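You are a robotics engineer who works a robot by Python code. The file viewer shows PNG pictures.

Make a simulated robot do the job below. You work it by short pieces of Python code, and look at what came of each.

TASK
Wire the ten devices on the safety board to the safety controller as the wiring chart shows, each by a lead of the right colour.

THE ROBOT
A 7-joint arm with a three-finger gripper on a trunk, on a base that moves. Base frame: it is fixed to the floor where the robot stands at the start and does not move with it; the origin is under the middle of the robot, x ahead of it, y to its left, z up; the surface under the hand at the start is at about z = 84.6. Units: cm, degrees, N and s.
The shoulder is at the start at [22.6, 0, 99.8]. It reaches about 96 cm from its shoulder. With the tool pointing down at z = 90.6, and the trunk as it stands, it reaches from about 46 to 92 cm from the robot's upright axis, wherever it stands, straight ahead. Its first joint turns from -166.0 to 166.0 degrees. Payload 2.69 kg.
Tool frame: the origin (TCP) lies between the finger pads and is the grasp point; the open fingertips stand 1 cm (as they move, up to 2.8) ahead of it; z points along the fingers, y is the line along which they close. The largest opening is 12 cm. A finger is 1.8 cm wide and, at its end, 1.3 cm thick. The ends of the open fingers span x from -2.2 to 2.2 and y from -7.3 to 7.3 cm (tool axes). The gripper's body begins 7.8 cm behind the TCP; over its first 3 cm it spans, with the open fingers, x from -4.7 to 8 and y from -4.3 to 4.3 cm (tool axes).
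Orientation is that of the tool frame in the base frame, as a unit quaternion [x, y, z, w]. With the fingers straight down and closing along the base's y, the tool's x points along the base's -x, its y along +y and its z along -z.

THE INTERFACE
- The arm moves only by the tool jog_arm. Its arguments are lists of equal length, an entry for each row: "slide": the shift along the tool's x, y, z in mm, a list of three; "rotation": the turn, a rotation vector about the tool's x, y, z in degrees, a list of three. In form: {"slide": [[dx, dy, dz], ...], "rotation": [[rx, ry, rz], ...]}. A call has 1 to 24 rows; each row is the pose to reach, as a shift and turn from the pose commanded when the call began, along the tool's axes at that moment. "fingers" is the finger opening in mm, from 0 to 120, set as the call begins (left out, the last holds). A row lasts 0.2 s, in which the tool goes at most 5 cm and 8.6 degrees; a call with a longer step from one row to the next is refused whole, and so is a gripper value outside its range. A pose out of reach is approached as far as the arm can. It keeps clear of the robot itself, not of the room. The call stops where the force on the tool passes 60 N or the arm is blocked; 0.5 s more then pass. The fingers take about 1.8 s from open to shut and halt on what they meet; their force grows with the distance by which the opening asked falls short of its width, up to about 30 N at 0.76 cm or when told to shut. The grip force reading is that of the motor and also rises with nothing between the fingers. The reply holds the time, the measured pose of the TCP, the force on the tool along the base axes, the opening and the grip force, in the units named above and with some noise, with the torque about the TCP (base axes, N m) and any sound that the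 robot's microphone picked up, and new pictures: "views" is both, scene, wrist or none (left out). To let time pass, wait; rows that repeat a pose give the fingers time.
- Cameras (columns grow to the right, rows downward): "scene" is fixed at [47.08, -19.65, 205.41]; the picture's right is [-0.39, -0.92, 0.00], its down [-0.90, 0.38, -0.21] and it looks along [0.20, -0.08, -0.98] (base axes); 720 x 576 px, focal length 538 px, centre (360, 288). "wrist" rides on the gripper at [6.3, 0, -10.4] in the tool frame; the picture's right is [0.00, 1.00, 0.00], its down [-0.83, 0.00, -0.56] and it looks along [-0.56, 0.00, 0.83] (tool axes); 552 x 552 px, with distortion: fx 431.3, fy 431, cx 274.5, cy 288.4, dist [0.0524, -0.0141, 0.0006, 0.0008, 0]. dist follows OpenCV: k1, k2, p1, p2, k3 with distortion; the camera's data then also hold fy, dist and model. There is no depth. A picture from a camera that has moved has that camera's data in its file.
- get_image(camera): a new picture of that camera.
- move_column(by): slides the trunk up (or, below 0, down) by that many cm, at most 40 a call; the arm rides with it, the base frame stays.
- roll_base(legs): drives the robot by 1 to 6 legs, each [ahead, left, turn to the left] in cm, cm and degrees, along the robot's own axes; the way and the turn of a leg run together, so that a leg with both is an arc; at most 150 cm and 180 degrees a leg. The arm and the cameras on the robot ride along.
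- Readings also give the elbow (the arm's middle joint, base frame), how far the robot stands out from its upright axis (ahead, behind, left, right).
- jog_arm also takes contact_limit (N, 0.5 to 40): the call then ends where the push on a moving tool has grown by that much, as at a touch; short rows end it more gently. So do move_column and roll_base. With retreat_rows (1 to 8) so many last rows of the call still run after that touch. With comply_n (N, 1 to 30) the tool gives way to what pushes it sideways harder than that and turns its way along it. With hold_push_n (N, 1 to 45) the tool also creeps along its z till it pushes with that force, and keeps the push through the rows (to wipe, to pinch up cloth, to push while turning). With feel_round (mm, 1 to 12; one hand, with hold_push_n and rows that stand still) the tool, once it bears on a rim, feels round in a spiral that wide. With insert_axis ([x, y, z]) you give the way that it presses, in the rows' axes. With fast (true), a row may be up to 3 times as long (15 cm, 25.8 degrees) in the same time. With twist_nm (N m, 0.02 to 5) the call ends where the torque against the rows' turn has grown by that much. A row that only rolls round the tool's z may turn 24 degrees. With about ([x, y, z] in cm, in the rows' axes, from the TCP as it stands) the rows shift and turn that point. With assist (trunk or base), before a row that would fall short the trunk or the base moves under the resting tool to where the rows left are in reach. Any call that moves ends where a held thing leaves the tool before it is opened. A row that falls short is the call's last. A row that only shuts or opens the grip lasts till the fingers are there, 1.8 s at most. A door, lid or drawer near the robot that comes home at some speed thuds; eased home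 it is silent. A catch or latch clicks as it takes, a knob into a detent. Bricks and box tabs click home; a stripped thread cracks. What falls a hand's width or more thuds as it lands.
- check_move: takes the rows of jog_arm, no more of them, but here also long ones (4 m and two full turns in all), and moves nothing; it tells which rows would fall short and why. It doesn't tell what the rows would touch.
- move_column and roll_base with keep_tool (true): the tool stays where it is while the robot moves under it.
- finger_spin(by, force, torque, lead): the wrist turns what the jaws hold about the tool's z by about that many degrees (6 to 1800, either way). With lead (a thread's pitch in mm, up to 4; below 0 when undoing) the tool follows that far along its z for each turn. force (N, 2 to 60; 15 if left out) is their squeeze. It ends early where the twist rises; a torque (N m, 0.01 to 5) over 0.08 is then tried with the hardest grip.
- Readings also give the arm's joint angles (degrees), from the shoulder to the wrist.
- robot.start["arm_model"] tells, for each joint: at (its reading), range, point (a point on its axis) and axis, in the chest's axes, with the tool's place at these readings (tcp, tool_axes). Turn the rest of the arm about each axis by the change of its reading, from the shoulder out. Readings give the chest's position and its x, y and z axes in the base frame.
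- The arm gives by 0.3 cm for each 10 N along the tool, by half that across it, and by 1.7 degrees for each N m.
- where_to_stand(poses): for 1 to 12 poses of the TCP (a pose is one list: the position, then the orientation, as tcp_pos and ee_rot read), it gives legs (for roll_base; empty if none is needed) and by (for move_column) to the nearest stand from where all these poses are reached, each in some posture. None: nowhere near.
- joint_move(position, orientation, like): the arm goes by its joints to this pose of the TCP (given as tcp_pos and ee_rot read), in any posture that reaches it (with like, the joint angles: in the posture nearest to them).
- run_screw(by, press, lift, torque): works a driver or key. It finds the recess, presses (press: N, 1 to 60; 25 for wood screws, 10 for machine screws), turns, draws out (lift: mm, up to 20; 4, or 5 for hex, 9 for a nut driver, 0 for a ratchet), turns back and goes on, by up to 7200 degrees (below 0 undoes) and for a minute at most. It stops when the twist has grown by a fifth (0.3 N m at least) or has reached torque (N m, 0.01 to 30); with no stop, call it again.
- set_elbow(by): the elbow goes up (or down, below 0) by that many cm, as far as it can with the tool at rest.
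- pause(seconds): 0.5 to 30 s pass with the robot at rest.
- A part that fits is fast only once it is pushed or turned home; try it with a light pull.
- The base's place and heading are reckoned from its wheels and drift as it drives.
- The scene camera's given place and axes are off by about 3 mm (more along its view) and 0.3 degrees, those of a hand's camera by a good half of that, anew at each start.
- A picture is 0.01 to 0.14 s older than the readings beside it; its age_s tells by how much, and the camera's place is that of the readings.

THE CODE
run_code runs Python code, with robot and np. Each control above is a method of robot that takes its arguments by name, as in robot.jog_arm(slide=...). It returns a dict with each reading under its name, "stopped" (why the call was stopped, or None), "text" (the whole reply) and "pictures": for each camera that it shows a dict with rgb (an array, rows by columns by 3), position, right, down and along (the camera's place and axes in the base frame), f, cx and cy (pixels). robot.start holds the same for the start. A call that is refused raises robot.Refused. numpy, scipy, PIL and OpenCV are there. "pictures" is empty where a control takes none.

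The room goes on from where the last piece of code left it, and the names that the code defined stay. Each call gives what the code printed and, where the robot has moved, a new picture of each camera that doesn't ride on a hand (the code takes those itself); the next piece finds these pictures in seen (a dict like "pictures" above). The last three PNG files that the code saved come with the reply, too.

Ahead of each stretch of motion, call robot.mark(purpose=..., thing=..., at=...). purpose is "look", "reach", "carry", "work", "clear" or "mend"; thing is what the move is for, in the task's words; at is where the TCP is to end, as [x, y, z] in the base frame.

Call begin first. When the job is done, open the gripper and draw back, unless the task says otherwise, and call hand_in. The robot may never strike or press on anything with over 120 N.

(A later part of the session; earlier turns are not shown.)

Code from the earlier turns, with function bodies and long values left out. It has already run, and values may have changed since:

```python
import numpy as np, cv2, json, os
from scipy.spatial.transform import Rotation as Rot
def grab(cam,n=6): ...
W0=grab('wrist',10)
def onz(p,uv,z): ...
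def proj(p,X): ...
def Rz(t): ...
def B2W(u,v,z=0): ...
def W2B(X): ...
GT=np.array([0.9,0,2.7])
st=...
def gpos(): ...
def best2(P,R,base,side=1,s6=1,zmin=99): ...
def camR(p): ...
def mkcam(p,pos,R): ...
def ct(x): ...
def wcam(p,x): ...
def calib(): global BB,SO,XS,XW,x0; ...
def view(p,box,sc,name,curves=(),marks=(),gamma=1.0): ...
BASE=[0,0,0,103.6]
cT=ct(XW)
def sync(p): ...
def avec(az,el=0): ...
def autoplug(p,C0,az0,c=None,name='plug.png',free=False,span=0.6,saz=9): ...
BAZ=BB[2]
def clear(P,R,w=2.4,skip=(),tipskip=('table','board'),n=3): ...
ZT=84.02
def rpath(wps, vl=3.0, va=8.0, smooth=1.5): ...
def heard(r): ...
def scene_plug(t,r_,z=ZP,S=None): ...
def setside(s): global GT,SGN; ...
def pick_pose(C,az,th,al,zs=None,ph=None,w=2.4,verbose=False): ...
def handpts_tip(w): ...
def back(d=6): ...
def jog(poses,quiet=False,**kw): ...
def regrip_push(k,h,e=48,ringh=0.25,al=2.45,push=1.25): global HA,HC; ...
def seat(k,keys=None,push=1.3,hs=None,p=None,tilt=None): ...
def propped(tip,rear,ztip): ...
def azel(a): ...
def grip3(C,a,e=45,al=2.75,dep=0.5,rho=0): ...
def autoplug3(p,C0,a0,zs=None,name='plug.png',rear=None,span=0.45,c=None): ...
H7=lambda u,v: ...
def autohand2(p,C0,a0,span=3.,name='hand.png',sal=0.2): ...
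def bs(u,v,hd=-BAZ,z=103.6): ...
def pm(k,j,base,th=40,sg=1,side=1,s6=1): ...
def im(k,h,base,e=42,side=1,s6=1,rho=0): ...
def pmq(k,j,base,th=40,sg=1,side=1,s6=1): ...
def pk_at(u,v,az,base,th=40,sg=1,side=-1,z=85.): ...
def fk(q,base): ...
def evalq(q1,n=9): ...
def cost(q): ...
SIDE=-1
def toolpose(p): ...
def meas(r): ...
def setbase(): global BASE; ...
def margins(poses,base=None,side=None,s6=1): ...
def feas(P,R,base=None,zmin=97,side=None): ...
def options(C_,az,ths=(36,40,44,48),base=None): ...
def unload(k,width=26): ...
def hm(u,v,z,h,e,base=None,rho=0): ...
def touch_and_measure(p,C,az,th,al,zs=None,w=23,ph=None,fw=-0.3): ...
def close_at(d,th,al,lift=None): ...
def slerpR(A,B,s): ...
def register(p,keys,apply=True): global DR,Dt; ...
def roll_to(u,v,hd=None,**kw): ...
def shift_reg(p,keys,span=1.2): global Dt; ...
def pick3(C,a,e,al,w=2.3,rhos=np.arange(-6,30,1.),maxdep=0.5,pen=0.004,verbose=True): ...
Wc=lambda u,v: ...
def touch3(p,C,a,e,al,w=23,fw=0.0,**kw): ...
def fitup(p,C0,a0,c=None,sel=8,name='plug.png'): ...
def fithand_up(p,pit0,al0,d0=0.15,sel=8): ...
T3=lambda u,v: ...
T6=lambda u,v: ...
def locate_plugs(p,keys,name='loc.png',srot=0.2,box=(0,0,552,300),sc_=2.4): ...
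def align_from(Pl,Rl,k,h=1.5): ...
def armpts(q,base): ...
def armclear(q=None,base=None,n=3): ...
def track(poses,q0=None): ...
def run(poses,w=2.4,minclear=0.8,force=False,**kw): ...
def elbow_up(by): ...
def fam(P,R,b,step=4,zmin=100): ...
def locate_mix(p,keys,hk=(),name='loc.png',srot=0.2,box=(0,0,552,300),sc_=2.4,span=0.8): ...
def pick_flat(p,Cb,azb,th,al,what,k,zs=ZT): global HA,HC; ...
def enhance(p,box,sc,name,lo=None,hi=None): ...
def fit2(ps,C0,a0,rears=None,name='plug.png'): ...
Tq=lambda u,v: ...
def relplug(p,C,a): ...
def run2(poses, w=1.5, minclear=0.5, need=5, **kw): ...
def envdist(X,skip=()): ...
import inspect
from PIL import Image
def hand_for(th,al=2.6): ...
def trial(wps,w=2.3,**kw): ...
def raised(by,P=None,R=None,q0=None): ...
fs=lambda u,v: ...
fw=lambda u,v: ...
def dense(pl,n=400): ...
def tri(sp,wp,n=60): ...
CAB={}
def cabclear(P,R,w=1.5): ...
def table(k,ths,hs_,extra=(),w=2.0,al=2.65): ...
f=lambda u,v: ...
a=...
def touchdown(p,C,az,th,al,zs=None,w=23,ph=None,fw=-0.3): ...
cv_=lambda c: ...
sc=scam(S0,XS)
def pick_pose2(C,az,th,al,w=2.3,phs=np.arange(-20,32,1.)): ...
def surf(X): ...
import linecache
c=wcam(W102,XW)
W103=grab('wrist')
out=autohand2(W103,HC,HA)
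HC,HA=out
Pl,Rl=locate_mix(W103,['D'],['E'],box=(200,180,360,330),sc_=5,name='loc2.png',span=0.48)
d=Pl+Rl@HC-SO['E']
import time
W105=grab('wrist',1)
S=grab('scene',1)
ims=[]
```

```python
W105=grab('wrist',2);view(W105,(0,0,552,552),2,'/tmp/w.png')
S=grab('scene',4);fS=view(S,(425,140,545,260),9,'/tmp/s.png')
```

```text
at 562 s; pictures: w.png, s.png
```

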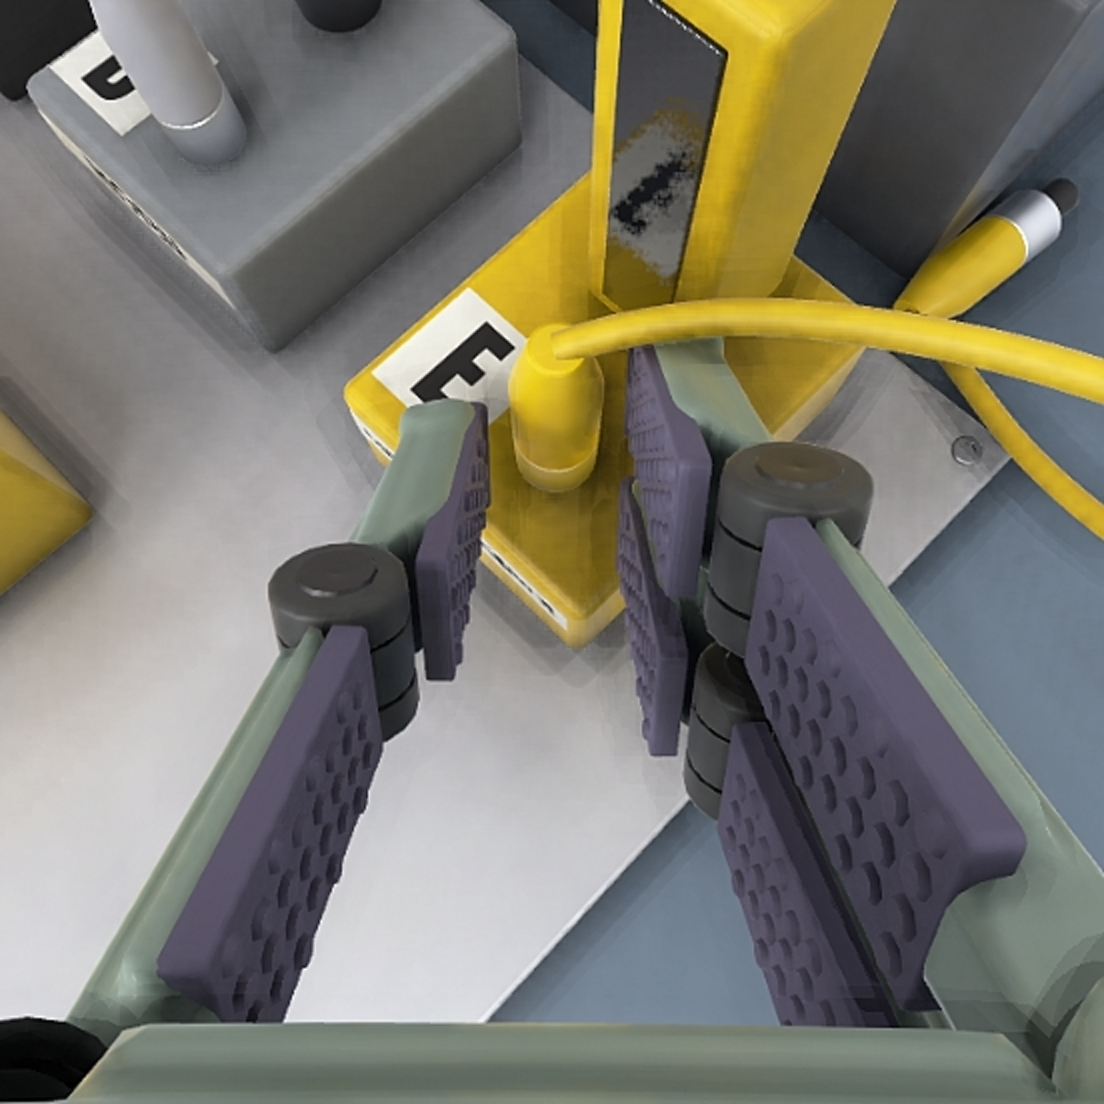

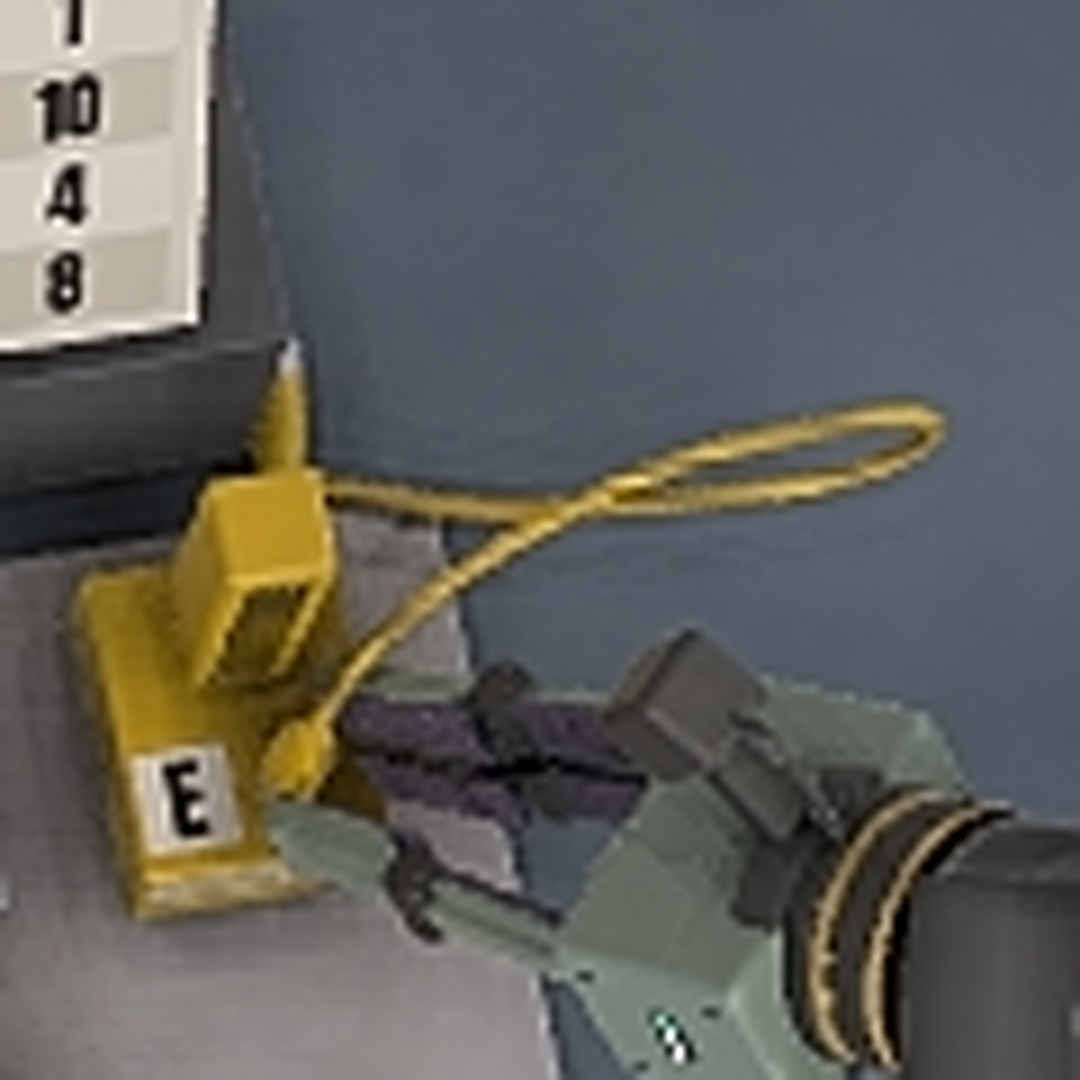

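```python
Pl,Rl=locate_mix(W105,['D','E'],[],box=(0,0,552,400),sc_=1.5)
cw=mkcam(W105,Pl+Rl@cT['position'],Rl@camR(cT))
fw=lambda u,v:np.array([(u+.5)/2-.5,(v+.5)/2-.5])
print('stand corner',W2B(onz(cw,fw(902,278),ZT)),'tip',W2B(onz(cw,fw(1064,190),84.76)),'rear',W2B(onz(cw,fw(912,312),84.76)),'board corner',W2B(onz(cw,fw(1009,458),84.6)))
def epi(wpts,spl):
    A=dense([fS(*p) for p in spl],300)
    for p in wpts:
        zs=np.arange(84.2,100,.02);X0=onz(cw,fw(*p),84.2);X1=onz(cw,fw(*p),100.);X=X0+np.outer((zs-84.2)/15.8,X1-X0)
        D=np.linalg.norm(proj(sc,X)[:,None]-A[None],axis=2);i,j=np.unravel_index(D.argmin(),D.shape);print(p,np.round(W2B(X[i]),1),round(D.min(),2))
low=[(325,488),(400,498),(470,510),(560,510),(680,503),(780,492),(860,472),(920,445),(942,420)]
upp=[(315,735),(360,668),(420,605),(490,555),(570,510),(660,470),(760,437),(850,414),(910,408),(942,420)]
epi([(955,372),(985,412),(1020,452),(1060,492),(1100,524)],low)
epi([(570,342),(680,318),(800,315),(900,330),(1000,350),(1100,378)],upp)
for p in low[4:]: print(p,[np.round(W2B(onz(sc,fS(*p),z))[:2],1).tolist() for z in (85,87,89,91)])
```

```text
shift [ 0.23 -0.13  0.03 -0.07  0.13 -0.13] score 5.39
stand corner [ 22.78 -21.44  84.02] tip [ 26.63 -22.77  84.76] rear [ 21.67 -22.3   84.76] board corner [ 20.4  -26.14  84.6 ]
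(955, 372) [ 20.9 -24.   85.1] 0.02
(985, 412) [ 20.5 -25.   85.3] 0.06
(1020, 452) [ 19.8 -26.1  85.9] 0.04
(1060, 492) [ 19.3 -27.1  86.4] 0.05
(1100, 524) [ 18.9 -28.   86.9] 0.02
(570, 342) [ 12.3 -20.3  92.7] 0.07
(680, 318) [ 13.3 -21.3  93.2] 0.03
(800, 315) [ 14.1 -22.4  93.6] 0.08
(900, 330) [ 14.7 -23.4  93.7] 0.08
(1000, 350) [ 15.2 -24.4  93.8] 0.06
(1100, 378) [ 15.6 -25.4  93.9] 0.03
(680, 503) [[19.1, -32.7], [18.4, -32.0], [17.7, -31.4], [17.0, -30.7]]
(780, 492) [[19.0, -35.4], [18.3, -34.7], [17.6, -33.9], [16.9, -33.2]]
(860, 472) [[19.2, -37.6], [18.5, -36.8], [17.8, -36.1], [17.1, -35.3]]
(920, 445) [[19.7, -39.3], [19.0, -38.5], [18.2, -37.8], [17.5, -37.0]]
(942, 420) [[20.3, -40.1], [19.6, -39.3], [18.8, -38.5], [18.1, -37.7]]
at 562 s; pictures: loc.png
```

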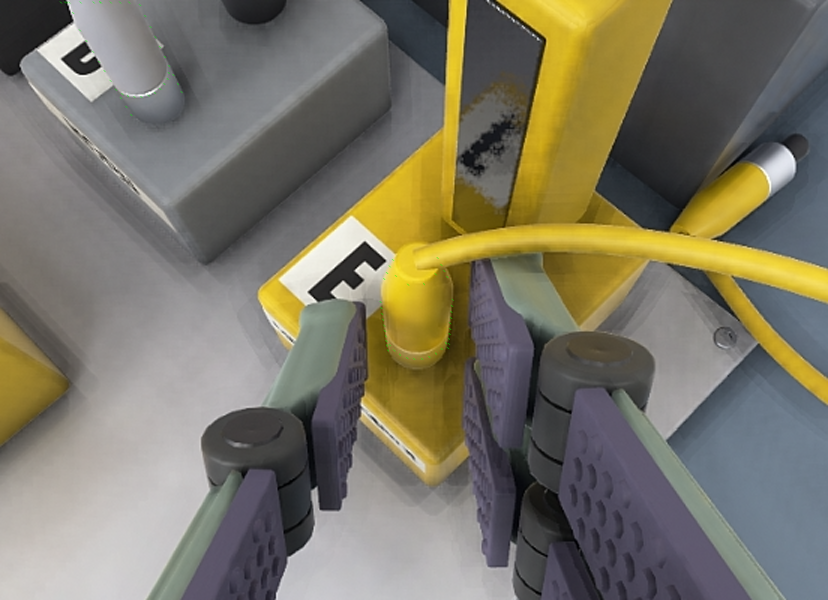

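```python
LOW=np.array([B2W(*p) for p in ((21.67,-22.3,84.76),(20.9,-24,85.1),(20.5,-25,85.3),(19.8,-26.1,85.9),(19.3,-27.1,86.4),(18.9,-28,86.9))]+[onz(sc,fS(*p),z) for p,z in (((680,503),88.7),((780,492),90),((860,472),91.3),((920,445),92.6))])
UPP=np.array([onz(sc,fS(*p),z) for p,z in (((942,420),93.7),((910,408),94.5),((850,414),94.8),((760,437),94.7),((660,470),94.4),((570,510),94.1))]+[B2W(*p) for p in ((15.6,-25.4,93.9),(14.7,-23.4,93.7),(13.3,-21.3,93.2),(12.2,-20,92.3))])
print(np.round(W2B(np.vstack([LOW,UPP])),1),np.linalg.norm(np.diff(np.vstack([LOW,UPP]),axis=0),axis=1).sum())
CAB0=dict(CAB);CAB={'up':UPP,'low':LOW[6:]}
Gc=B2W(19.2,-27.3,86.5);CT=np.array([-0.4,0,1.7])
def cabR(yaw,lr,lf):
    # camera toward azimuth yaw (board), leaning back from it by lr and to its right by lf
    x=avec(yaw+BAZ);z=np.array([0,0,-1.]);R=np.c_[x,np.cross(z,x),z]
    return R@Rot.from_euler('YX',[lr,lf],degrees=True).as_matrix()
for yaw in (66,):
  for lr in (5,15,25):
    for lf in (0,10,20):
        R=cabR(yaw,lr,lf);P=Gc-R@CT;m,q,E=best2(P,R,BASE,SIDE,zmin=96)
        print(yaw,lr,lf,np.round(W2B(P-25*R[:,2])),clear(P,R,2.2,n=2),cabclear(P,R,2.2),'tipz %.1f'%(P+handpts_tip(2.2)@R.T)[:,2].min(),int(m),None if q is None else (np.round(q),armclear(q,n=1)))
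```

```text
[[ 21.7 -22.3  84.8]
 [ 20.9 -24.   85.1]
 [ 20.5 -25.   85.3]
 [ 19.8 -26.1  85.9]
 [ 19.3 -27.1  86.4]
 [ 18.9 -28.   86.9]
 [ 17.8 -31.5  88.7]
 [ 17.2 -33.6  90. ]
 [ 17.  -35.2  91.3]
 [ 16.9 -36.3  92.6]
 [ 17.1 -36.6  93.7]
 [ 17.2 -35.6  94.5]
 [ 17.2 -34.   94.8]
 [ 17.  -31.7  94.7]
 [ 16.7 -29.2  94.4]
 [ 16.1 -27.   94.1]
 [ 15.6 -25.4  93.9]
 [ 14.7 -23.4  93.7]
 [ 13.3 -21.3  93.2]
 [ 12.2 -20.   92.3]] 36.78746937594711
66 5 0 [ 18. -29. 113.] [(1.77, 'cam', 'chart'), (2.42, 'tips', 'E')] [('up', -0.2, 'links'), ('low', 2.2, 'links')] tipz 85.3 25 (array([ 38.,  98., -87.,  84., -81.,  89.,  -5.]), [(5.1, 'chart', 19)])
66 5 10 [ 23. -31. 113.] [(0.74, 'cam', 'chart'), (2.4, 'tips', 'E')] [('up', -0.0, 'links'), ('low', 2.3, 'tips')] tipz 84.9 23 (array([ 36.,  99., -89.,  74., -71.,  91., -13.]), [(4.0, 'chart', 19)])
66 5 20 [ 27. -33. 112.] [(0.73, 'cam', 'chart'), (2.41, 'tips', 'E')] [('up', 1.0, 'links'), ('low', 2.6, 'links')] tipz 84.6 22 (array([ 32., 101., -95.,  64., -58.,  93., -22.]), [(5.6, 'chart', 19)])
66 15 0 [ 17. -33. 112.] [(2.3, 'tips', 'E'), (2.99, 'tips', 'stand')] [('up', -0.2, 'box'), ('low', 1.6, 'links')] tipz 85.1 30 (array([ 44.,  92., -80.,  91., -87.,  85.,  -5.]), [(6.4, 'chart', 19)])
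66 15 10 [ 21. -35. 112.] [(2.35, 'tips', 'E'), (2.86, 'cam', 'chart')] [('up', -0.1, 'box'), ('low', 1.9, 'links')] tipz 84.7 29 (array([ 42.,  93., -82.,  82., -76.,  86., -13.]), [(7.9, 'chart', 19)])
66 15 20 [ 25. -37. 111.] [(2.43, 'tips', 'E'), (2.86, 'tips', 'stand')] [('up', 0.2, 'links'), ('low', 2.3, 'links')] tipz 84.3 28 (array([ 40.,  96., -88.,  72., -61.,  87., -22.]), [(9.4, 'chart', 19)])
66 25 0 [ 15. -37. 111.] [(2.22, 'tips', 'E'), (2.98, 'tips', 'stand')] [('up', -0.2, 'palm'), ('low', 1.0, 'links')] tipz 84.8 36 (array([ 50.,  88., -79.,  97., -89.,  77.,  -5.]), [(8.8, 'table2', 7)])
66 25 10 [ 19. -39. 110.] [(2.33, 'tips', 'E'), (2.88, 'tips', 'stand')] [('up', -0.2, 'links'), ('low', 1.0, 'box')] tipz 84.5 35 (array([ 48.,  89., -80.,  89., -76.,  78., -14.]), [(9.4, 'table2', 7)])
66 25 20 [ 23. -40. 109.] [(2.48, 'tips', 'E'), (2.79, 'tips', 'stand')] [('up', -0.2, 'links'), ('low', 1.1, 'box')] tipz 84.1 32 (array([ 46.,  89., -81.,  79., -65.,  82., -23.]), [(9.6, 'table2', 6)])
at 562 s; pictures: none, as the robot has not moved
```

```python
CAB={'up':UPP,'low':LOW}
Gc=B2W(18.9,-28,86.9);CT=np.array([-0.3,0,1.8]);Rc_=cabR(68,12,16);Pc_=Gc-Rc_@CT
print(clear(Pc_,Rc_,2.2,n=3),cabclear(Pc_,Rc_,2.2),(Pc_+handpts_tip(2.2)@Rc_.T)[:,2].min())
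Gg=Pc_+Rc_@GT;R0=st['R'].copy();b=back(4)
poses=trial([(b[0]+[0,0,0.5],R0),(B2W(11,-27,100),slerpR(R0,Rc_,0.45)),(Gg-13*Rc_[:,2],Rc_),(Gg-6*Rc_[:,2],Rc_)],w=2.2)
print([cabclear(P,R_,2.2)[0][1] for P,R_ in poses])
```

```text
[(2.81, 'cam', 'chart'), (3.28, 'tips', 'E'), (3.76, 'tips', 'stand')] [('up', -0.1, 'links'), ('low', 0.4, 'tips')] 85.01166390420681
11 (0.5, 'tips', 'plugE', 0) (10.1, 'chart', 19, 10) [15, 15, 19, 27, 31, 25, 21, 18, 18, 19, 20]
0 [ 11.5 -20.6  91.4] [46. 41.  2.] [  61.  100.  -82.  130. -112.   54.   52.] [(0.5, 'tips', 'plugE')]
3 [ 10.8 -25.6  98. ] [60. 53.  6.] [ 63. 101. -68. 118. -78.  68.  21.] [(6.44, 'tips', 'Etop')]
6 [ 17.6 -29.1  99. ] [96. 68. 31.] [ 47. 103. -71.  81. -64.  94. -10.] [(8.26, 'tips', 'chart')]
9 [ 20.5 -28.7  93. ] [122.  70.  52.] [ 38. 100. -78.  66. -66. 100. -21.] [(4.85, 'cam', 'chart')]
10 [ 20.3 -28.4  91.9] [122.  70.  52.] [ 38.  99. -78.  67. -67. 100. -21.] [(4.54, 'cam', 'chart')]
[0.1, 1.2, 3.3, 4.7, 4.8, 3.2, 2.8, 3.3, 1.1, 0.8, 0.8]
at 562 s; pictures: none, as the robot has not moved
```

```python
Gc=B2W(18.7,-28.6,87.2);Rc_=cabR(70,10,23);Pc_=Gc-Rc_@CT
print(clear(Pc_,Rc_,2.2,n=3),cabclear(Pc_,Rc_,2.2),(Pc_+handpts_tip(2.2)@Rc_.T)[:,2].min(),feas(Pc_,Rc_,zmin=96))
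Gg=Pc_+Rc_@GT
poses=rpath([(b[0]+[0,0,0.5],R0),(B2W(11,-27,100.5),slerpR(R0,Rc_,0.45)),(Gg-13*Rc_[:,2]+B2W(.7,0,0)-B2W(0,0,0),Rc_),(Gg-5.5*Rc_[:,2],Rc_)],vl=3,va=8.4)
print([cabclear(P,R_,2.2)[0][1] for P,R_ in poses])
robot.mark(purpose='reach',thing='cable of the last yellow lead, to draw its loose plug away from the chart stand',at=[float(v) for v in np.round(Pc_,1)])
r=run(poses,w=2.2,minclear=0.4)
W106=grab('wrist',1);c=wcam(W106,XW)
view(W106,(0,0,552,552),2,'/tmp/w.png',curves=[(proj(c,dense(LOW,50)),(255,0,0))],marks=[(proj(c,Gc[None]),(0,0,255))])
S=grab('scene',1);fS=view(S,(425,140,545,260),7,'/tmp/s.png')
```

```text
[(2.8, 'cam', 'chart'), (3.94, 'tips', 'E'), (4.34, 'tips', 'stand')] [('up', 0.2, 'links'), ('low', 0.3, 'tips')] 85.13069207047337 22
[0.0, 1.0, 2.9, 4.4, 5.4, 4.4, 3.0, 3.1, 4.3, 3.7, 1.8, 1.5, 1.4]
13 rows; clear (0.48, 'tips', 'plugE', 0) arm (7.3, 'wall', 19, 9) margins [15, 15, 18, 25, 32, 27, 24, 20, 15, 11, 14, 16, 17] q end [ 33. 100. -83.  55. -60. 105. -29.]
every row is in reach
t 565.0 tcp [82.89, -67.9, 93.8] F [-1.0, 0.3, 0.3] T [-0.04, -0.01, -0.02] grip 2.16 0.2 q [32.5, 100.0, -82.6, 54.3, -61.0, 105.5, -29.4] elb [54.67, -86.32, 107.45]
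   err [ 0.14 -0.03 -0.07] [-0.4  -0.08 -0.  ]
arm clear now [(8.8, 'wall', 19)]
Traceback (most recent call last):
  File "code235", line 8, in <module>
    W106=grab('wrist',1);c=wcam(W106,XW)
                           ~~~~^^^^^^^^^
  File "code10", line 14, in wcam
    P,R=toolpose(p);c=ct(x);return mkcam(p,P+R@c['position'],R@camR(c))
                      ~~^^^
  File "code10", line 12, in ct
    def ct(x): return mkcam(CT,CT['position']+x[:3],Rot.from_rotvec(np.radians(x[3:6])).as_matrix()@CN)
                               ~~^^^^^^^^^^^^
IndexError: only integers, slices (`:`), ellipsis (`...`), numpy.newaxis (`None`) and integer or boolean arrays are valid indices
at 565 s; pictures: scene
```

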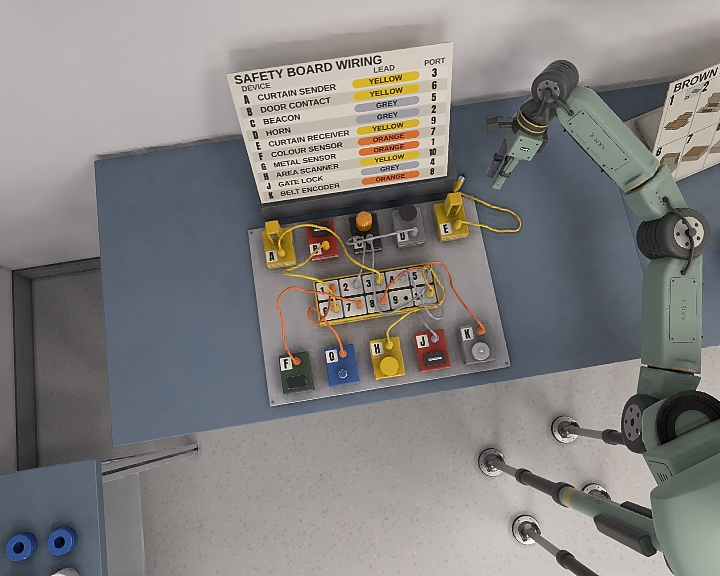

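```python
CG=CT.copy()
import re
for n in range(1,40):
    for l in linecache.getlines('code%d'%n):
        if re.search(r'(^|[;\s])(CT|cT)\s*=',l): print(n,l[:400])
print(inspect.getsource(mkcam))
```

```text
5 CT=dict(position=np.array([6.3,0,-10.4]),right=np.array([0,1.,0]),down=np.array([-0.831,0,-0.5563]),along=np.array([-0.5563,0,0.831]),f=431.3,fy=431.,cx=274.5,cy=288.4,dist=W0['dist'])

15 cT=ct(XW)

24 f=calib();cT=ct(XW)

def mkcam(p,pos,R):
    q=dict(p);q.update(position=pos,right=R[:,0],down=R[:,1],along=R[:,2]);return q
at 565 s; pictures: none, as the robot has not moved
```

```python
CT=dict(position=np.array([6.3,0,-10.4]),right=np.array([0,1.,0]),down=np.array([-0.831,0,-0.5563]),along=np.array([-0.5563,0,0.831]),f=431.3,fy=431.,cx=274.5,cy=288.4,dist=W0['dist'])
print(ct(XW)['position'],cT['position'],camR(ct(XW))-camR(cT))
W106=grab('wrist',1);c=wcam(W106,XW)
view(W106,(0,0,552,552),2,'/tmp/w.png',curves=[(proj(c,dense(LOW,50)),(255,0,0))],marks=[(proj(c,Gc[None]),(0,0,255))])
S=grab('scene',1);fS=view(S,(425,140,545,260),9,'/tmp/s.png')
```

```text
[  6.18  -0.04 -10.27] [  6.18  -0.04 -10.27] [[0. 0. 0.]
 [0. 0. 0.]
 [0. 0. 0.]]
at 565 s; pictures: w.png, s.png
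```

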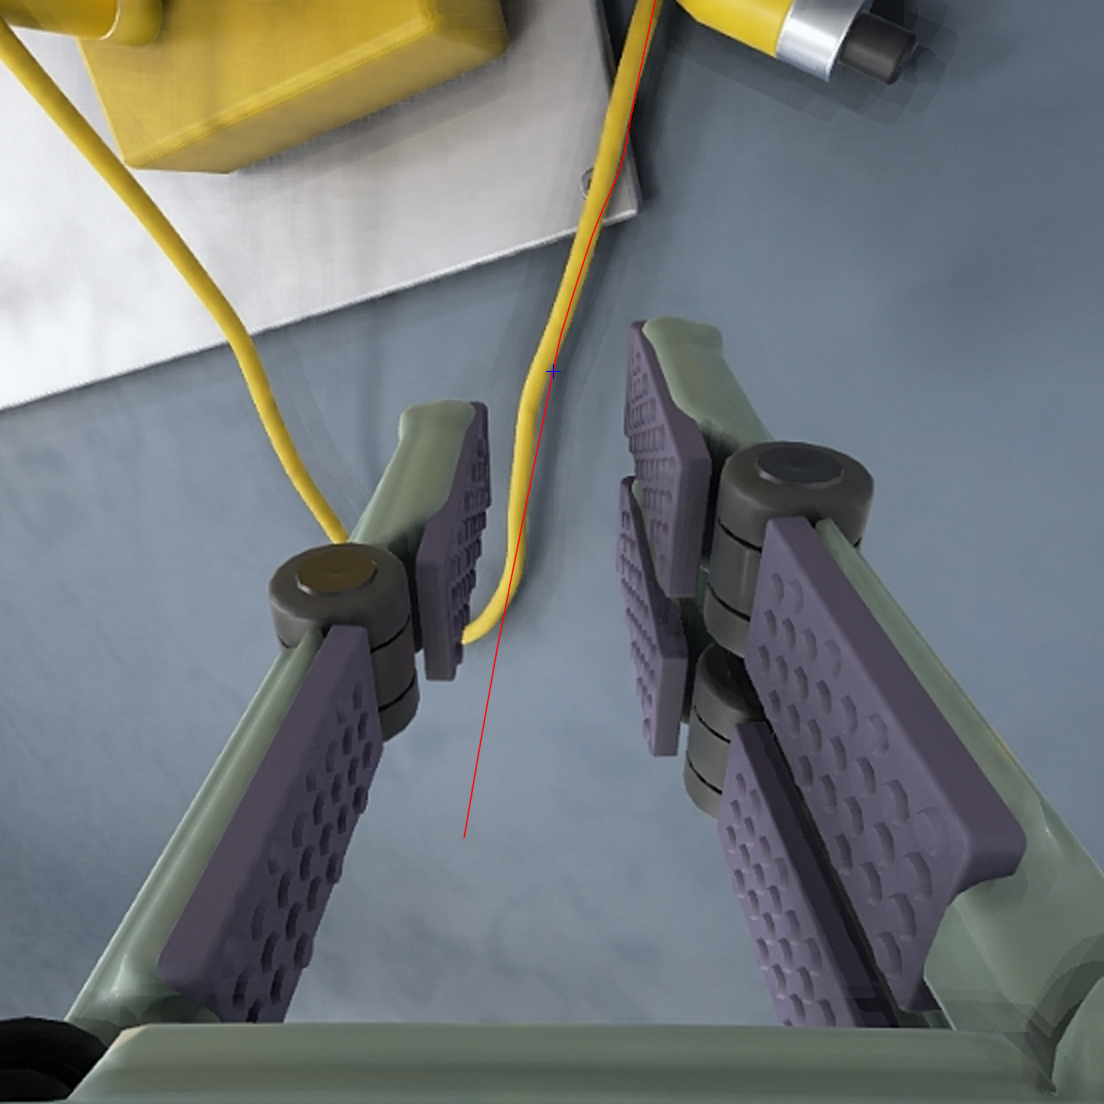

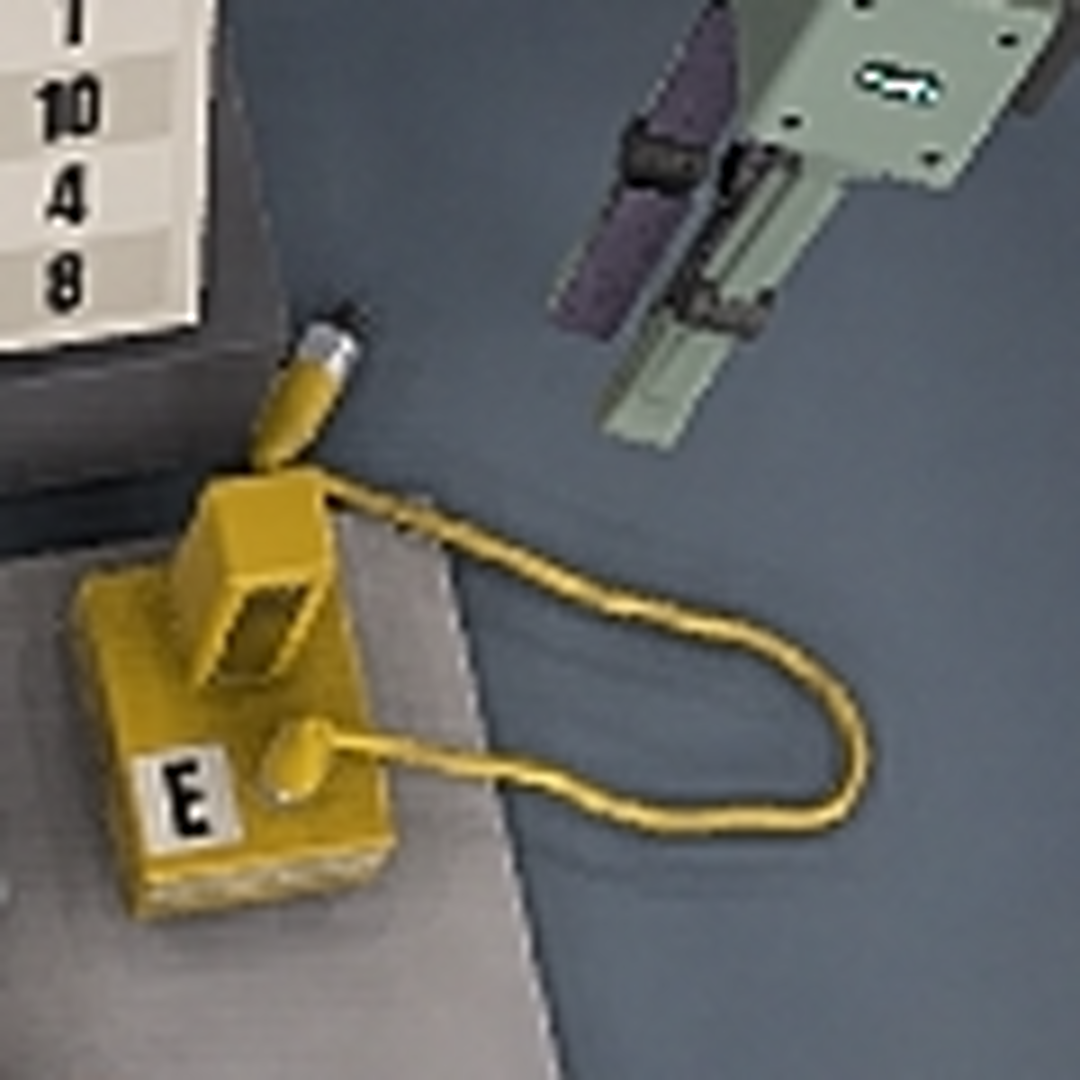

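```python
cw=wcam(W106,XW)
print('board corner',W2B(onz(cw,fw(637,213),84.6)),W2B(onz(sc,fS(436,517),84.6)))
dW=B2W(20.4,-26.2,84.6)-onz(cw,fw(637,213),84.6);cw=dict(cw);cw['position']=cw['position']+dW;print(dW)
low=[(325,485),(400,514),(480,545),(560,580),(620,603),(700,620),(760,640),(820,685),(858,745),(852,795),(810,820),(680,824),(610,805),(540,774),(440,760),(335,738)]
epi([(645,10),(622,100),(598,190),(575,275),(552,340),(533,385),(521,450),(516,520),(513,580),(490,625)],low[:10])
epi([(10,45),(120,180),(230,325),(265,415),(335,530)],low[10:])
print('tip',W2B(onz(cw,fw(905,57),84.76)),'rear',W2B(onz(sc,fS(268,465),84.76)))
```

```text
board corner [ 20.38 -25.96  84.6 ] [ 19.94 -26.37  84.6 ]
[-0.04 -0.24  0.  ]
(645, 10) [ 21.6 -22.9  85.3] 3.34
(622, 100) [ 20.7 -24.1  85.1] 0.1
(598, 190) [ 19.8 -25.6  85.1] 0.03
(575, 275) [ 18.9 -27.1  85.1] 0.06
(552, 340) [ 18.  -28.3  85.2] 0.02
(533, 385) [ 17.3 -29.2  85.3] 0.08
(521, 450) [ 16.5 -30.7  85.2] 0.02
(516, 520) [ 15.8 -32.4  85.2] 0.08
(513, 580) [ 15.  -34.2  84.7] 0.05
(490, 625) [ 13.5 -35.6  84.2] 0.15
(10, 45) [ 12.  -21.1  91.4] 0.08
(120, 180) [ 11.8 -23.2  89.9] 0.05
(230, 325) [ 11.6 -26.2  88.1] 0.03
(265, 415) [ 10.7 -28.3  87.1] 0.04
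(335, 530) [ 10.2 -31.9  85.3] 0.05
tip [ 25.88 -25.1   84.76] rear [ 22.05 -22.23  84.76]
at 565 s; pictures: none, as the robot has not moved
```

```python
CAB={}
Gc=B2W(17.6,-28.85,85.2)-dW;CG=np.array([-0.1,0,1.95]);Rc_=cabR(56,9,4);Pc_=Gc-Rc_@CG
sync(W106)
print(clear(Pc_,Rc_,2.2,n=3),(Pc_+handpts_tip(2.2)@Rc_.T)[:,2].min(),np.round(W2B(Pc_+handpts_tip(2.2)@Rc_.T)[:,1].max(),1),feas(Pc_,Rc_,zmin=96))
Gg=Pc_+Rc_@GT
poses=rpath([(Gg+[0,0,3],Rc_),(Gg,Rc_)],vl=2.2,va=7)
r=run(poses,w=2.2)
W107=grab('wrist',1);view(W107,(100,0,452,400),2.5,'/tmp/w.png')
```

```text
[(3.38, 'cam', 'chart'), (3.7, 'tips', 'E'), (4.07, 'cam', 'Etop')] 83.96717146342121 -26.3 28
7 rows; clear (3.38, 'cam', 'chart', 6) arm (7.0, 'chart', 19, 6) margins [18, 21, 22, 25, 27, 28, 28] q end [ 44. 101. -87.  90. -76.  84.   4.]
every row is in reach
t 566.7 tcp [79.77, -65.6, 87.24] F [2.1, -1.6, 5.8] T [-0.17, -0.09, 0.01] grip 2.18 1.4 q [44.5, 102.1, -88.1, 89.5, -74.5, 82.8, 2.7] elb [50.45, -92.68, 108.29]
   err [ 0.07 -0.04  0.1 ] [-0.11  0.01 -0.03]
arm clear now [(6.8, 'chart', 19)]
at 567 s; pictures: scene, w.png
```

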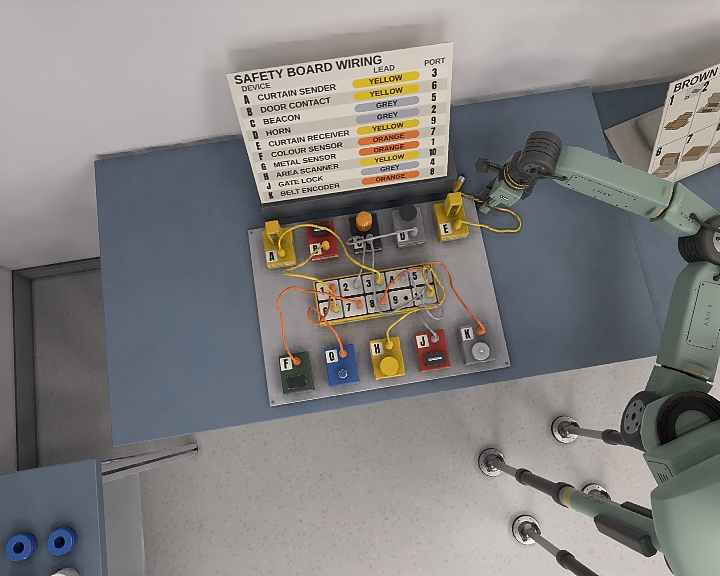

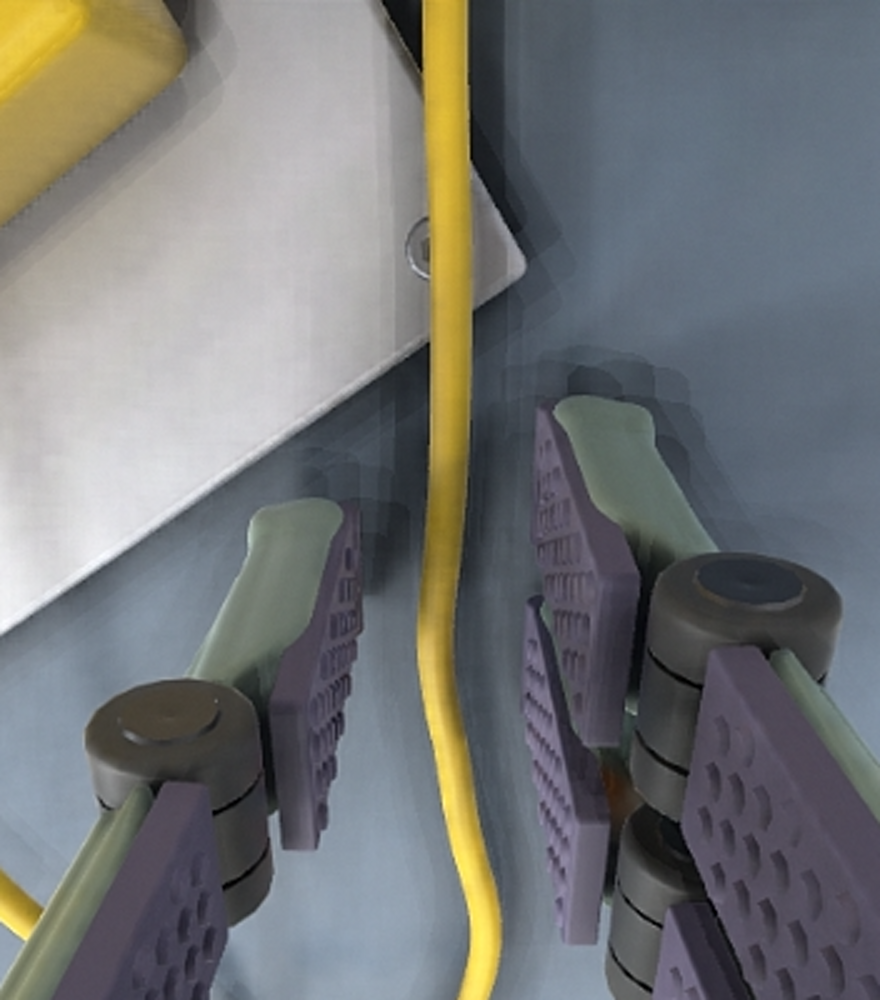

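```python
P1=st['P']+[0,0,0.35]
r=jog([(P1,st['R'])],fingers=1)
if r['grip_width']>0.8: r=jog([(P1,st['R'])],fingers=1)
W108=grab('wrist',1);view(W108,(100,0,452,400),2,'/tmp/w.png')
if 0.15<r['grip_width']<0.8:
    R1=Rz(-30)@st['R'];P2=B2W(14.3,-39,85.45)-dW-R1@CG
    robot.mark(purpose='work',thing='draw the loose plug of the last yellow lead out onto the open table by its cable',at=[float(v) for v in np.round(P2,1)])
    Rm=slerpR(st['R'],R1,.5);Pm=B2W(16.5,-34,86.3)-dW-Rm@CG
    poses=rpath([(Pm+Rm@GT,Rm),(P2+R1@GT,R1)],vl=1.6,va=5)
    r=run(poses,w=0.6)
    W109=grab('wrist',1);view(W109,(0,0,552,552),1.8,'/tmp/w2.png')
    S=grab('scene',1);fS=view(S,(440,130,580,270),7,'/tmp/s.png')
```

```text
t 567.5 tcp [79.82, -65.67, 87.19] F [-0.7, 0.3, 0.1] T [0.0, 0.03, 0.02] grip 0.43 23.3 q [44.5, 102.2, -88.0, 89.6, -74.5, 82.8, 2.8] elb [50.59, -92.75, 108.5]
   err [ 0.12 -0.11 -0.3 ] [-0.22 -0.03 -0.07]
9 rows; clear (3.88, 'cam', 'chart', 0) arm (7.4, 'chart', 19, 0) margins [28, 28, 27, 27, 27, 27, 27, 27, 27] q end [ 62. 105. -87. 106. -76.  80.  32.]
every row is in reach
t 571.2 tcp [74.02, -74.74, 87.26] F [-0.2, 0.8, 0.2] T [0.01, -0.02, 0.02] grip 0.44 29.9 q [62.1, 105.9, -87.8, 105.4, -75.4, 78.1, 31.3] elb [42.1, -99.54, 110.98]
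   err [-0.   -0.14 -0.13] [ 0.    0.03 -0.33]
arm clear now [(14.8, 'table', 0)]
at 571 s; pictures: scene, w.png, w2.png, s.png
```

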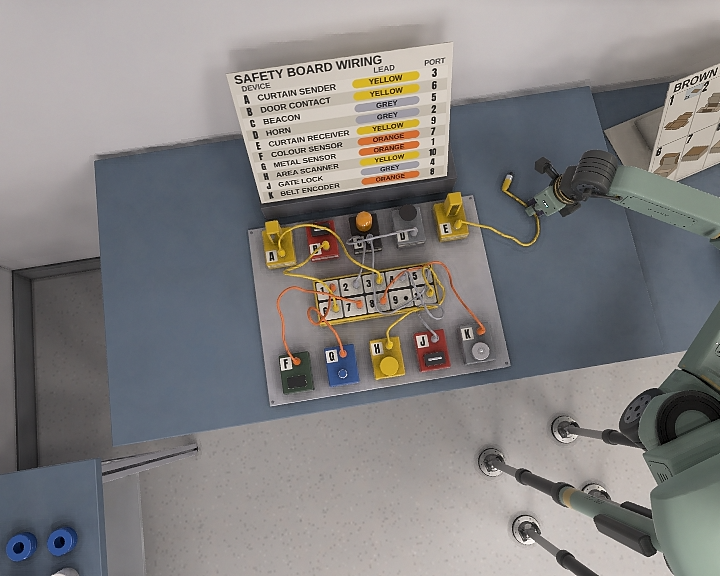

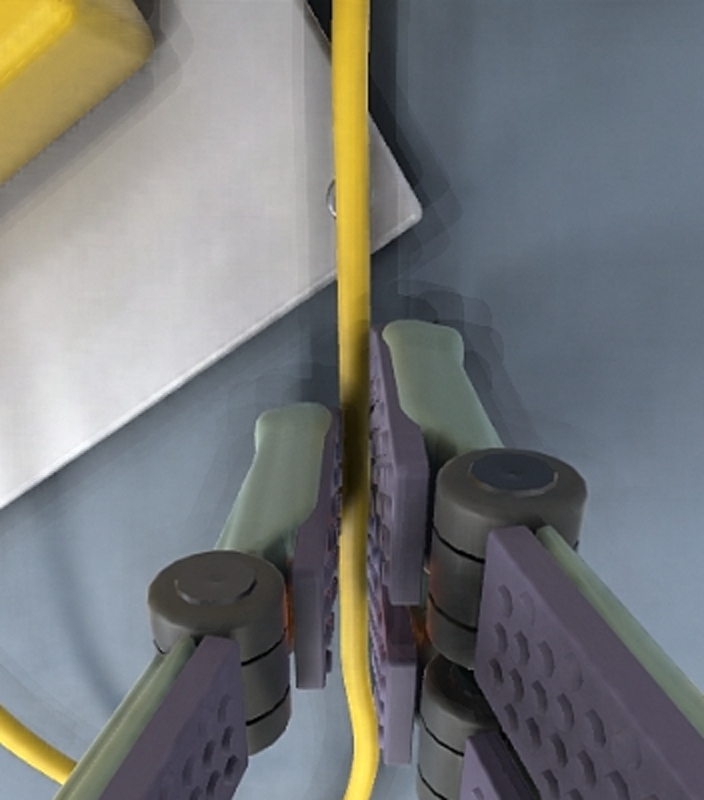

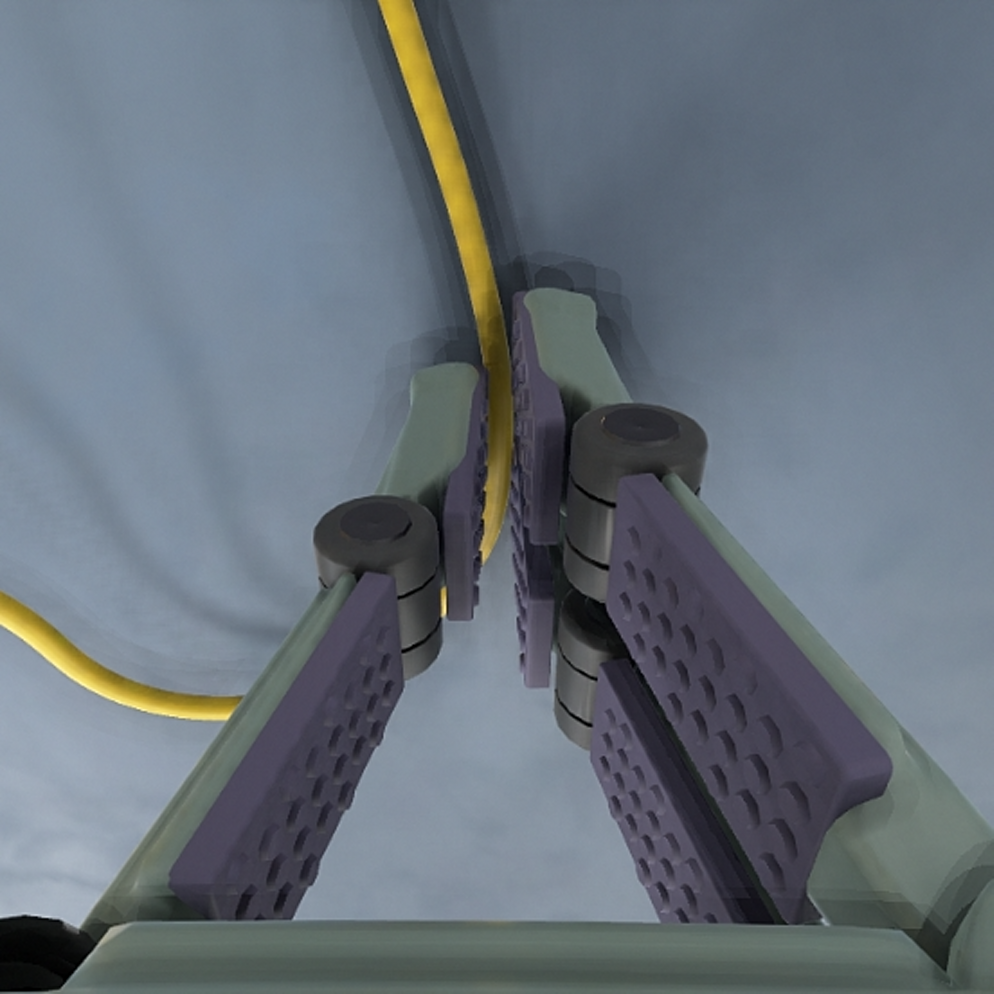

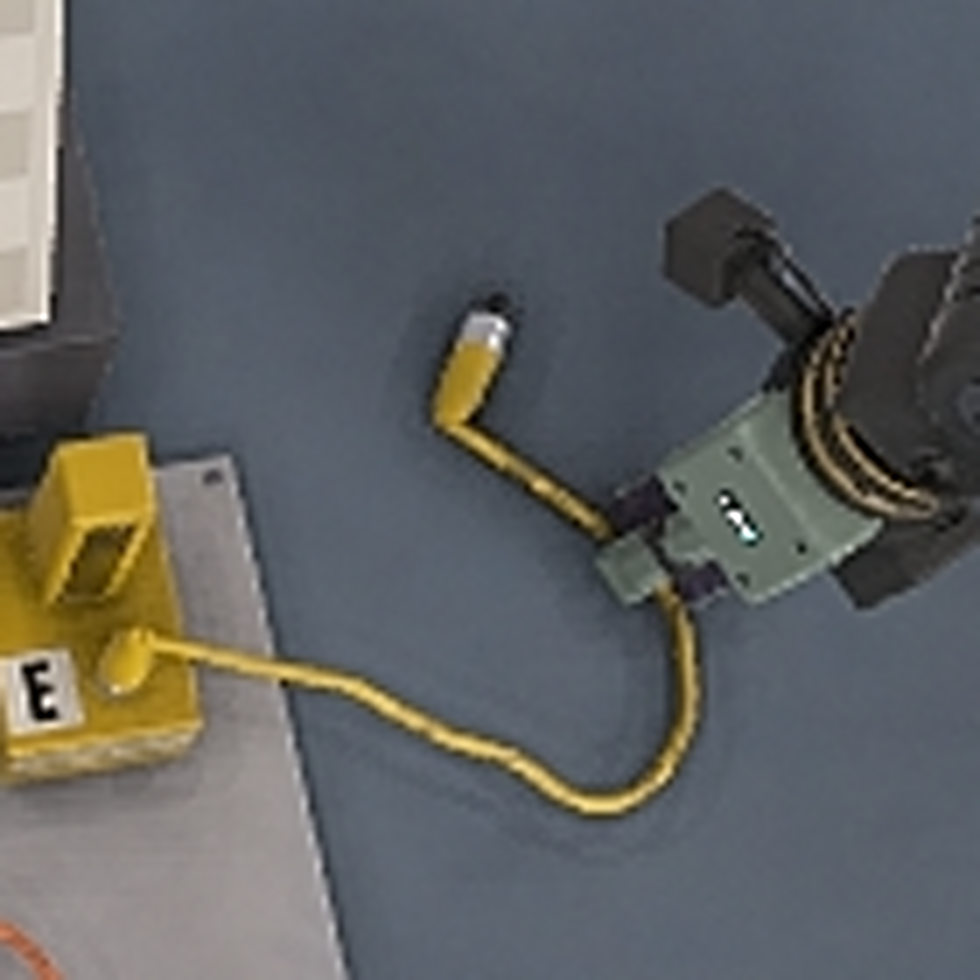

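```python
C0,az0=scene_plug(fS(503,293),fS(445,428));print(W2B(C0),az0-BAZ)
CAB={'E9':np.array([onz(sc,fS(*p),z) for p,z in (((145,640),92.4),((270,672),90.5),((360,692),89.3),((500,752),87.5),((600,805),86),((680,760),85.5),((688,650),85.4))])}
for dv in (0,-3,-6):
  for da in (0,-15,15):
    setside(1);Cx=C0+B2W(0,dv,0)-B2W(0,0,0);G,R=pick_pose(Cx,az0+da,46,2.6,ZT);P=G-R@GT;m,q,E=best2(P,R,BASE,SIDE,zmin=96)
    print(dv,da,clear(P,R,n=3),cabclear(P,R,2.3),int(m),None if q is None else (np.round(q),armclear(q,n=1)))
```

```text
[ 23.69 -36.05  84.76] -34.01053944641347
0 0 [(2.59, 'links', 'table'), (3.23, 'cam', 'E'), (3.53, 'cam', 'table')] [('E9', -0.2, 'cam')] 22 (array([  46.,  100.,  -97.,  116., -131.,   92.,  -53.]), [(7.7, 'plugE', 19)])
0 -15 [(0.35, 'cam', 'E'), (0.59, 'cam', 'plugE'), (2.11, 'palm', 'Etop')] [('E9', -0.1, 'cam')] 18 (array([  36.,  106., -102.,  107., -121.,   97.,  -39.]), [(3.8, 'plugE', 19)])
0 15 [(2.59, 'links', 'table'), (3.53, 'cam', 'table'), (5.17, 'palm', 'table')] [('E9', -0.0, 'cam')] 24 (array([  56.,   97.,  -94.,  123., -135.,   80.,  -66.]), [(10.0, 'table', 19)])
-3 0 [(2.59, 'links', 'table'), (3.53, 'cam', 'table'), (4.62, 'cam', 'board')] [('E9', -0.2, 'cam')] 23 (array([  51.,  101.,  -97.,  119., -131.,   89.,  -54.]), [(9.6, 'plugE', 19)])
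-3 -15 [(1.69, 'cam', 'E'), (2.59, 'links', 'table'), (3.35, 'cam', 'plugE')] [('E9', -0.2, 'cam')] 16 (array([  41.,  107., -103.,  110., -121.,   95.,  -40.]), [(5.1, 'plugE', 19)])
-3 15 [(2.59, 'links', 'table'), (3.53, 'cam', 'table'), (5.17, 'palm', 'table')] [('E9', 1.1, 'cam')] 22 (array([  61.,   98.,  -95.,  124., -135.,   77.,  -68.]), [(10.0, 'table', 19)])
-6 0 [(2.59, 'links', 'table'), (3.53, 'cam', 'table'), (5.17, 'palm', 'table')] [('E9', 0.8, 'cam')] 25 (array([  56.,   98.,  -95.,  121., -133.,   90.,  -58.]), [(10.0, 'table', 19)])
-6 -15 [(2.59, 'links', 'table'), (3.53, 'cam', 'table'), (4.29, 'cam', 'board')] [('E9', -0.2, 'cam')] 19 (array([  46.,  104., -100.,  112., -124.,   96.,  -43.]), [(7.0, 'plugE', 19)])
-6 15 [(2.59, 'links', 'table'), (3.53, 'cam', 'table'), (5.17, 'palm', 'table')] [('E9', 1.9, 'cam')] 21 (array([  66.,   99.,  -95.,  126., -134.,   74.,  -69.]), [(10.0, 'table', 19)])
at 571 s; pictures: none, as the robot has not moved
```

```python
setside(1);R0=st['R'].copy()
G,R=pick_pose(C0,az0,46,2.6,ZT);Rv=pick_pose(C0,az0,36,2.6,ZT,ph=8)[1];Gp=G+[0,0,6.5]-2*avec(az0)
poses=trial([(gpos()+[0,0,3.5],slerpR(R0,Rv,0.05)),(Gp+[0,0,1.5],slerpR(R0,Rv,0.75)),(Gp,Rv)])
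robot.mark(purpose='reach',thing='last yellow lead, second plug',at=[float(v) for v in np.round(G-R@GT,1)])
r=jog([(st['P'],st['R'])],fingers=23,quiet=True)
r=run(poses,w=2.3)
W110=grab('wrist',1);view(W110,(0,0,552,552),1.8,'/tmp/w.png')
Cb,azb=autoplug(W110,C0,az0,free=True,span=1.2,saz=15)
```

```text
17 (5.82, 'links', 'table', 0) (13.2, 'chart', 19, 2) [26, 25, 21, 20, 20, 17, 17, 17, 16, 15, 14, 15, 15, 16, 16, 16, 17]
0 [ 15.3 -38.2  86.1] [47. 81. 18.] [ 61. 107. -87. 105. -74.  80.  29.] [(5.82, 'links', 'table')]
3 [ 16.3 -37.2  89.3] [ -9.  83. -59.] [ 55. 111. -86. 100. -76.  88.  10.] [(9.09, 'cam', 'chart')]
6 [ 17.6 -35.8  90.5] [ -38.   76. -110.] [ 49. 112. -87.  97. -81.  93. -10.] [(7.85, 'cam', 'chart')]
9 [ 18.9 -34.5  91.7] [ -38.   68. -134.] [ 44. 114. -88.  97. -87.  95. -29.] [(7.24, 'cam', 'Etop')]
12 [ 19.9 -33.5  92.3] [ -32.   60. -151.] [ 43. 114. -88. 100. -95.  94. -49.] [(6.03, 'cam', 'Etop')]
15 [ 19.9 -33.5  91.3] [ -24.   54. -165.] [  45.  113.  -89.  107. -103.   91.  -64.] [(6.99, 'palm', 'Etop')]
16 [ 19.9 -33.5  91.1] [ -23.   53. -167.] [  46.  113.  -89.  108. -104.   90.  -66.] [(6.84, 'palm', 'Etop')]
17 rows; clear (5.82, 'links', 'table', 0) arm (13.2, 'chart', 19, 2) margins [26, 25, 21, 20, 20, 17, 17, 17, 16, 15, 14, 15, 15, 16, 16, 16, 17] q end [  46.  113.  -89.  108. -104.   90.  -66.]
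every row is in reach
t 575.7 tcp [80.09, -70.39, 93.62] F [-0.3, 0.2, 0.3] T [0.01, -0.02, -0.02] grip 2.27 0.1 q [45.7, 110.5, -87.1, 107.7, -105.8, 92.5, -67.3] elb [49.33, -92.28, 113.4]
   err [ 0.06 -0.2  -0.2 ] [ 0.09  0.08 -0.07]
arm clear now [(14.4, 'Etop', 19)]
free fit [ -0.2   -1.21 -15.34 -14.96   0.02] score 3.49
plug ring front [ 81.5  -74.24  84.76] [ 22.41 -37.2   84.76] az -64.8 shift [ -0.35  -1.22 -17.1 ] score 3.16
at 576 s; pictures: scene, w.png, plug.png
```

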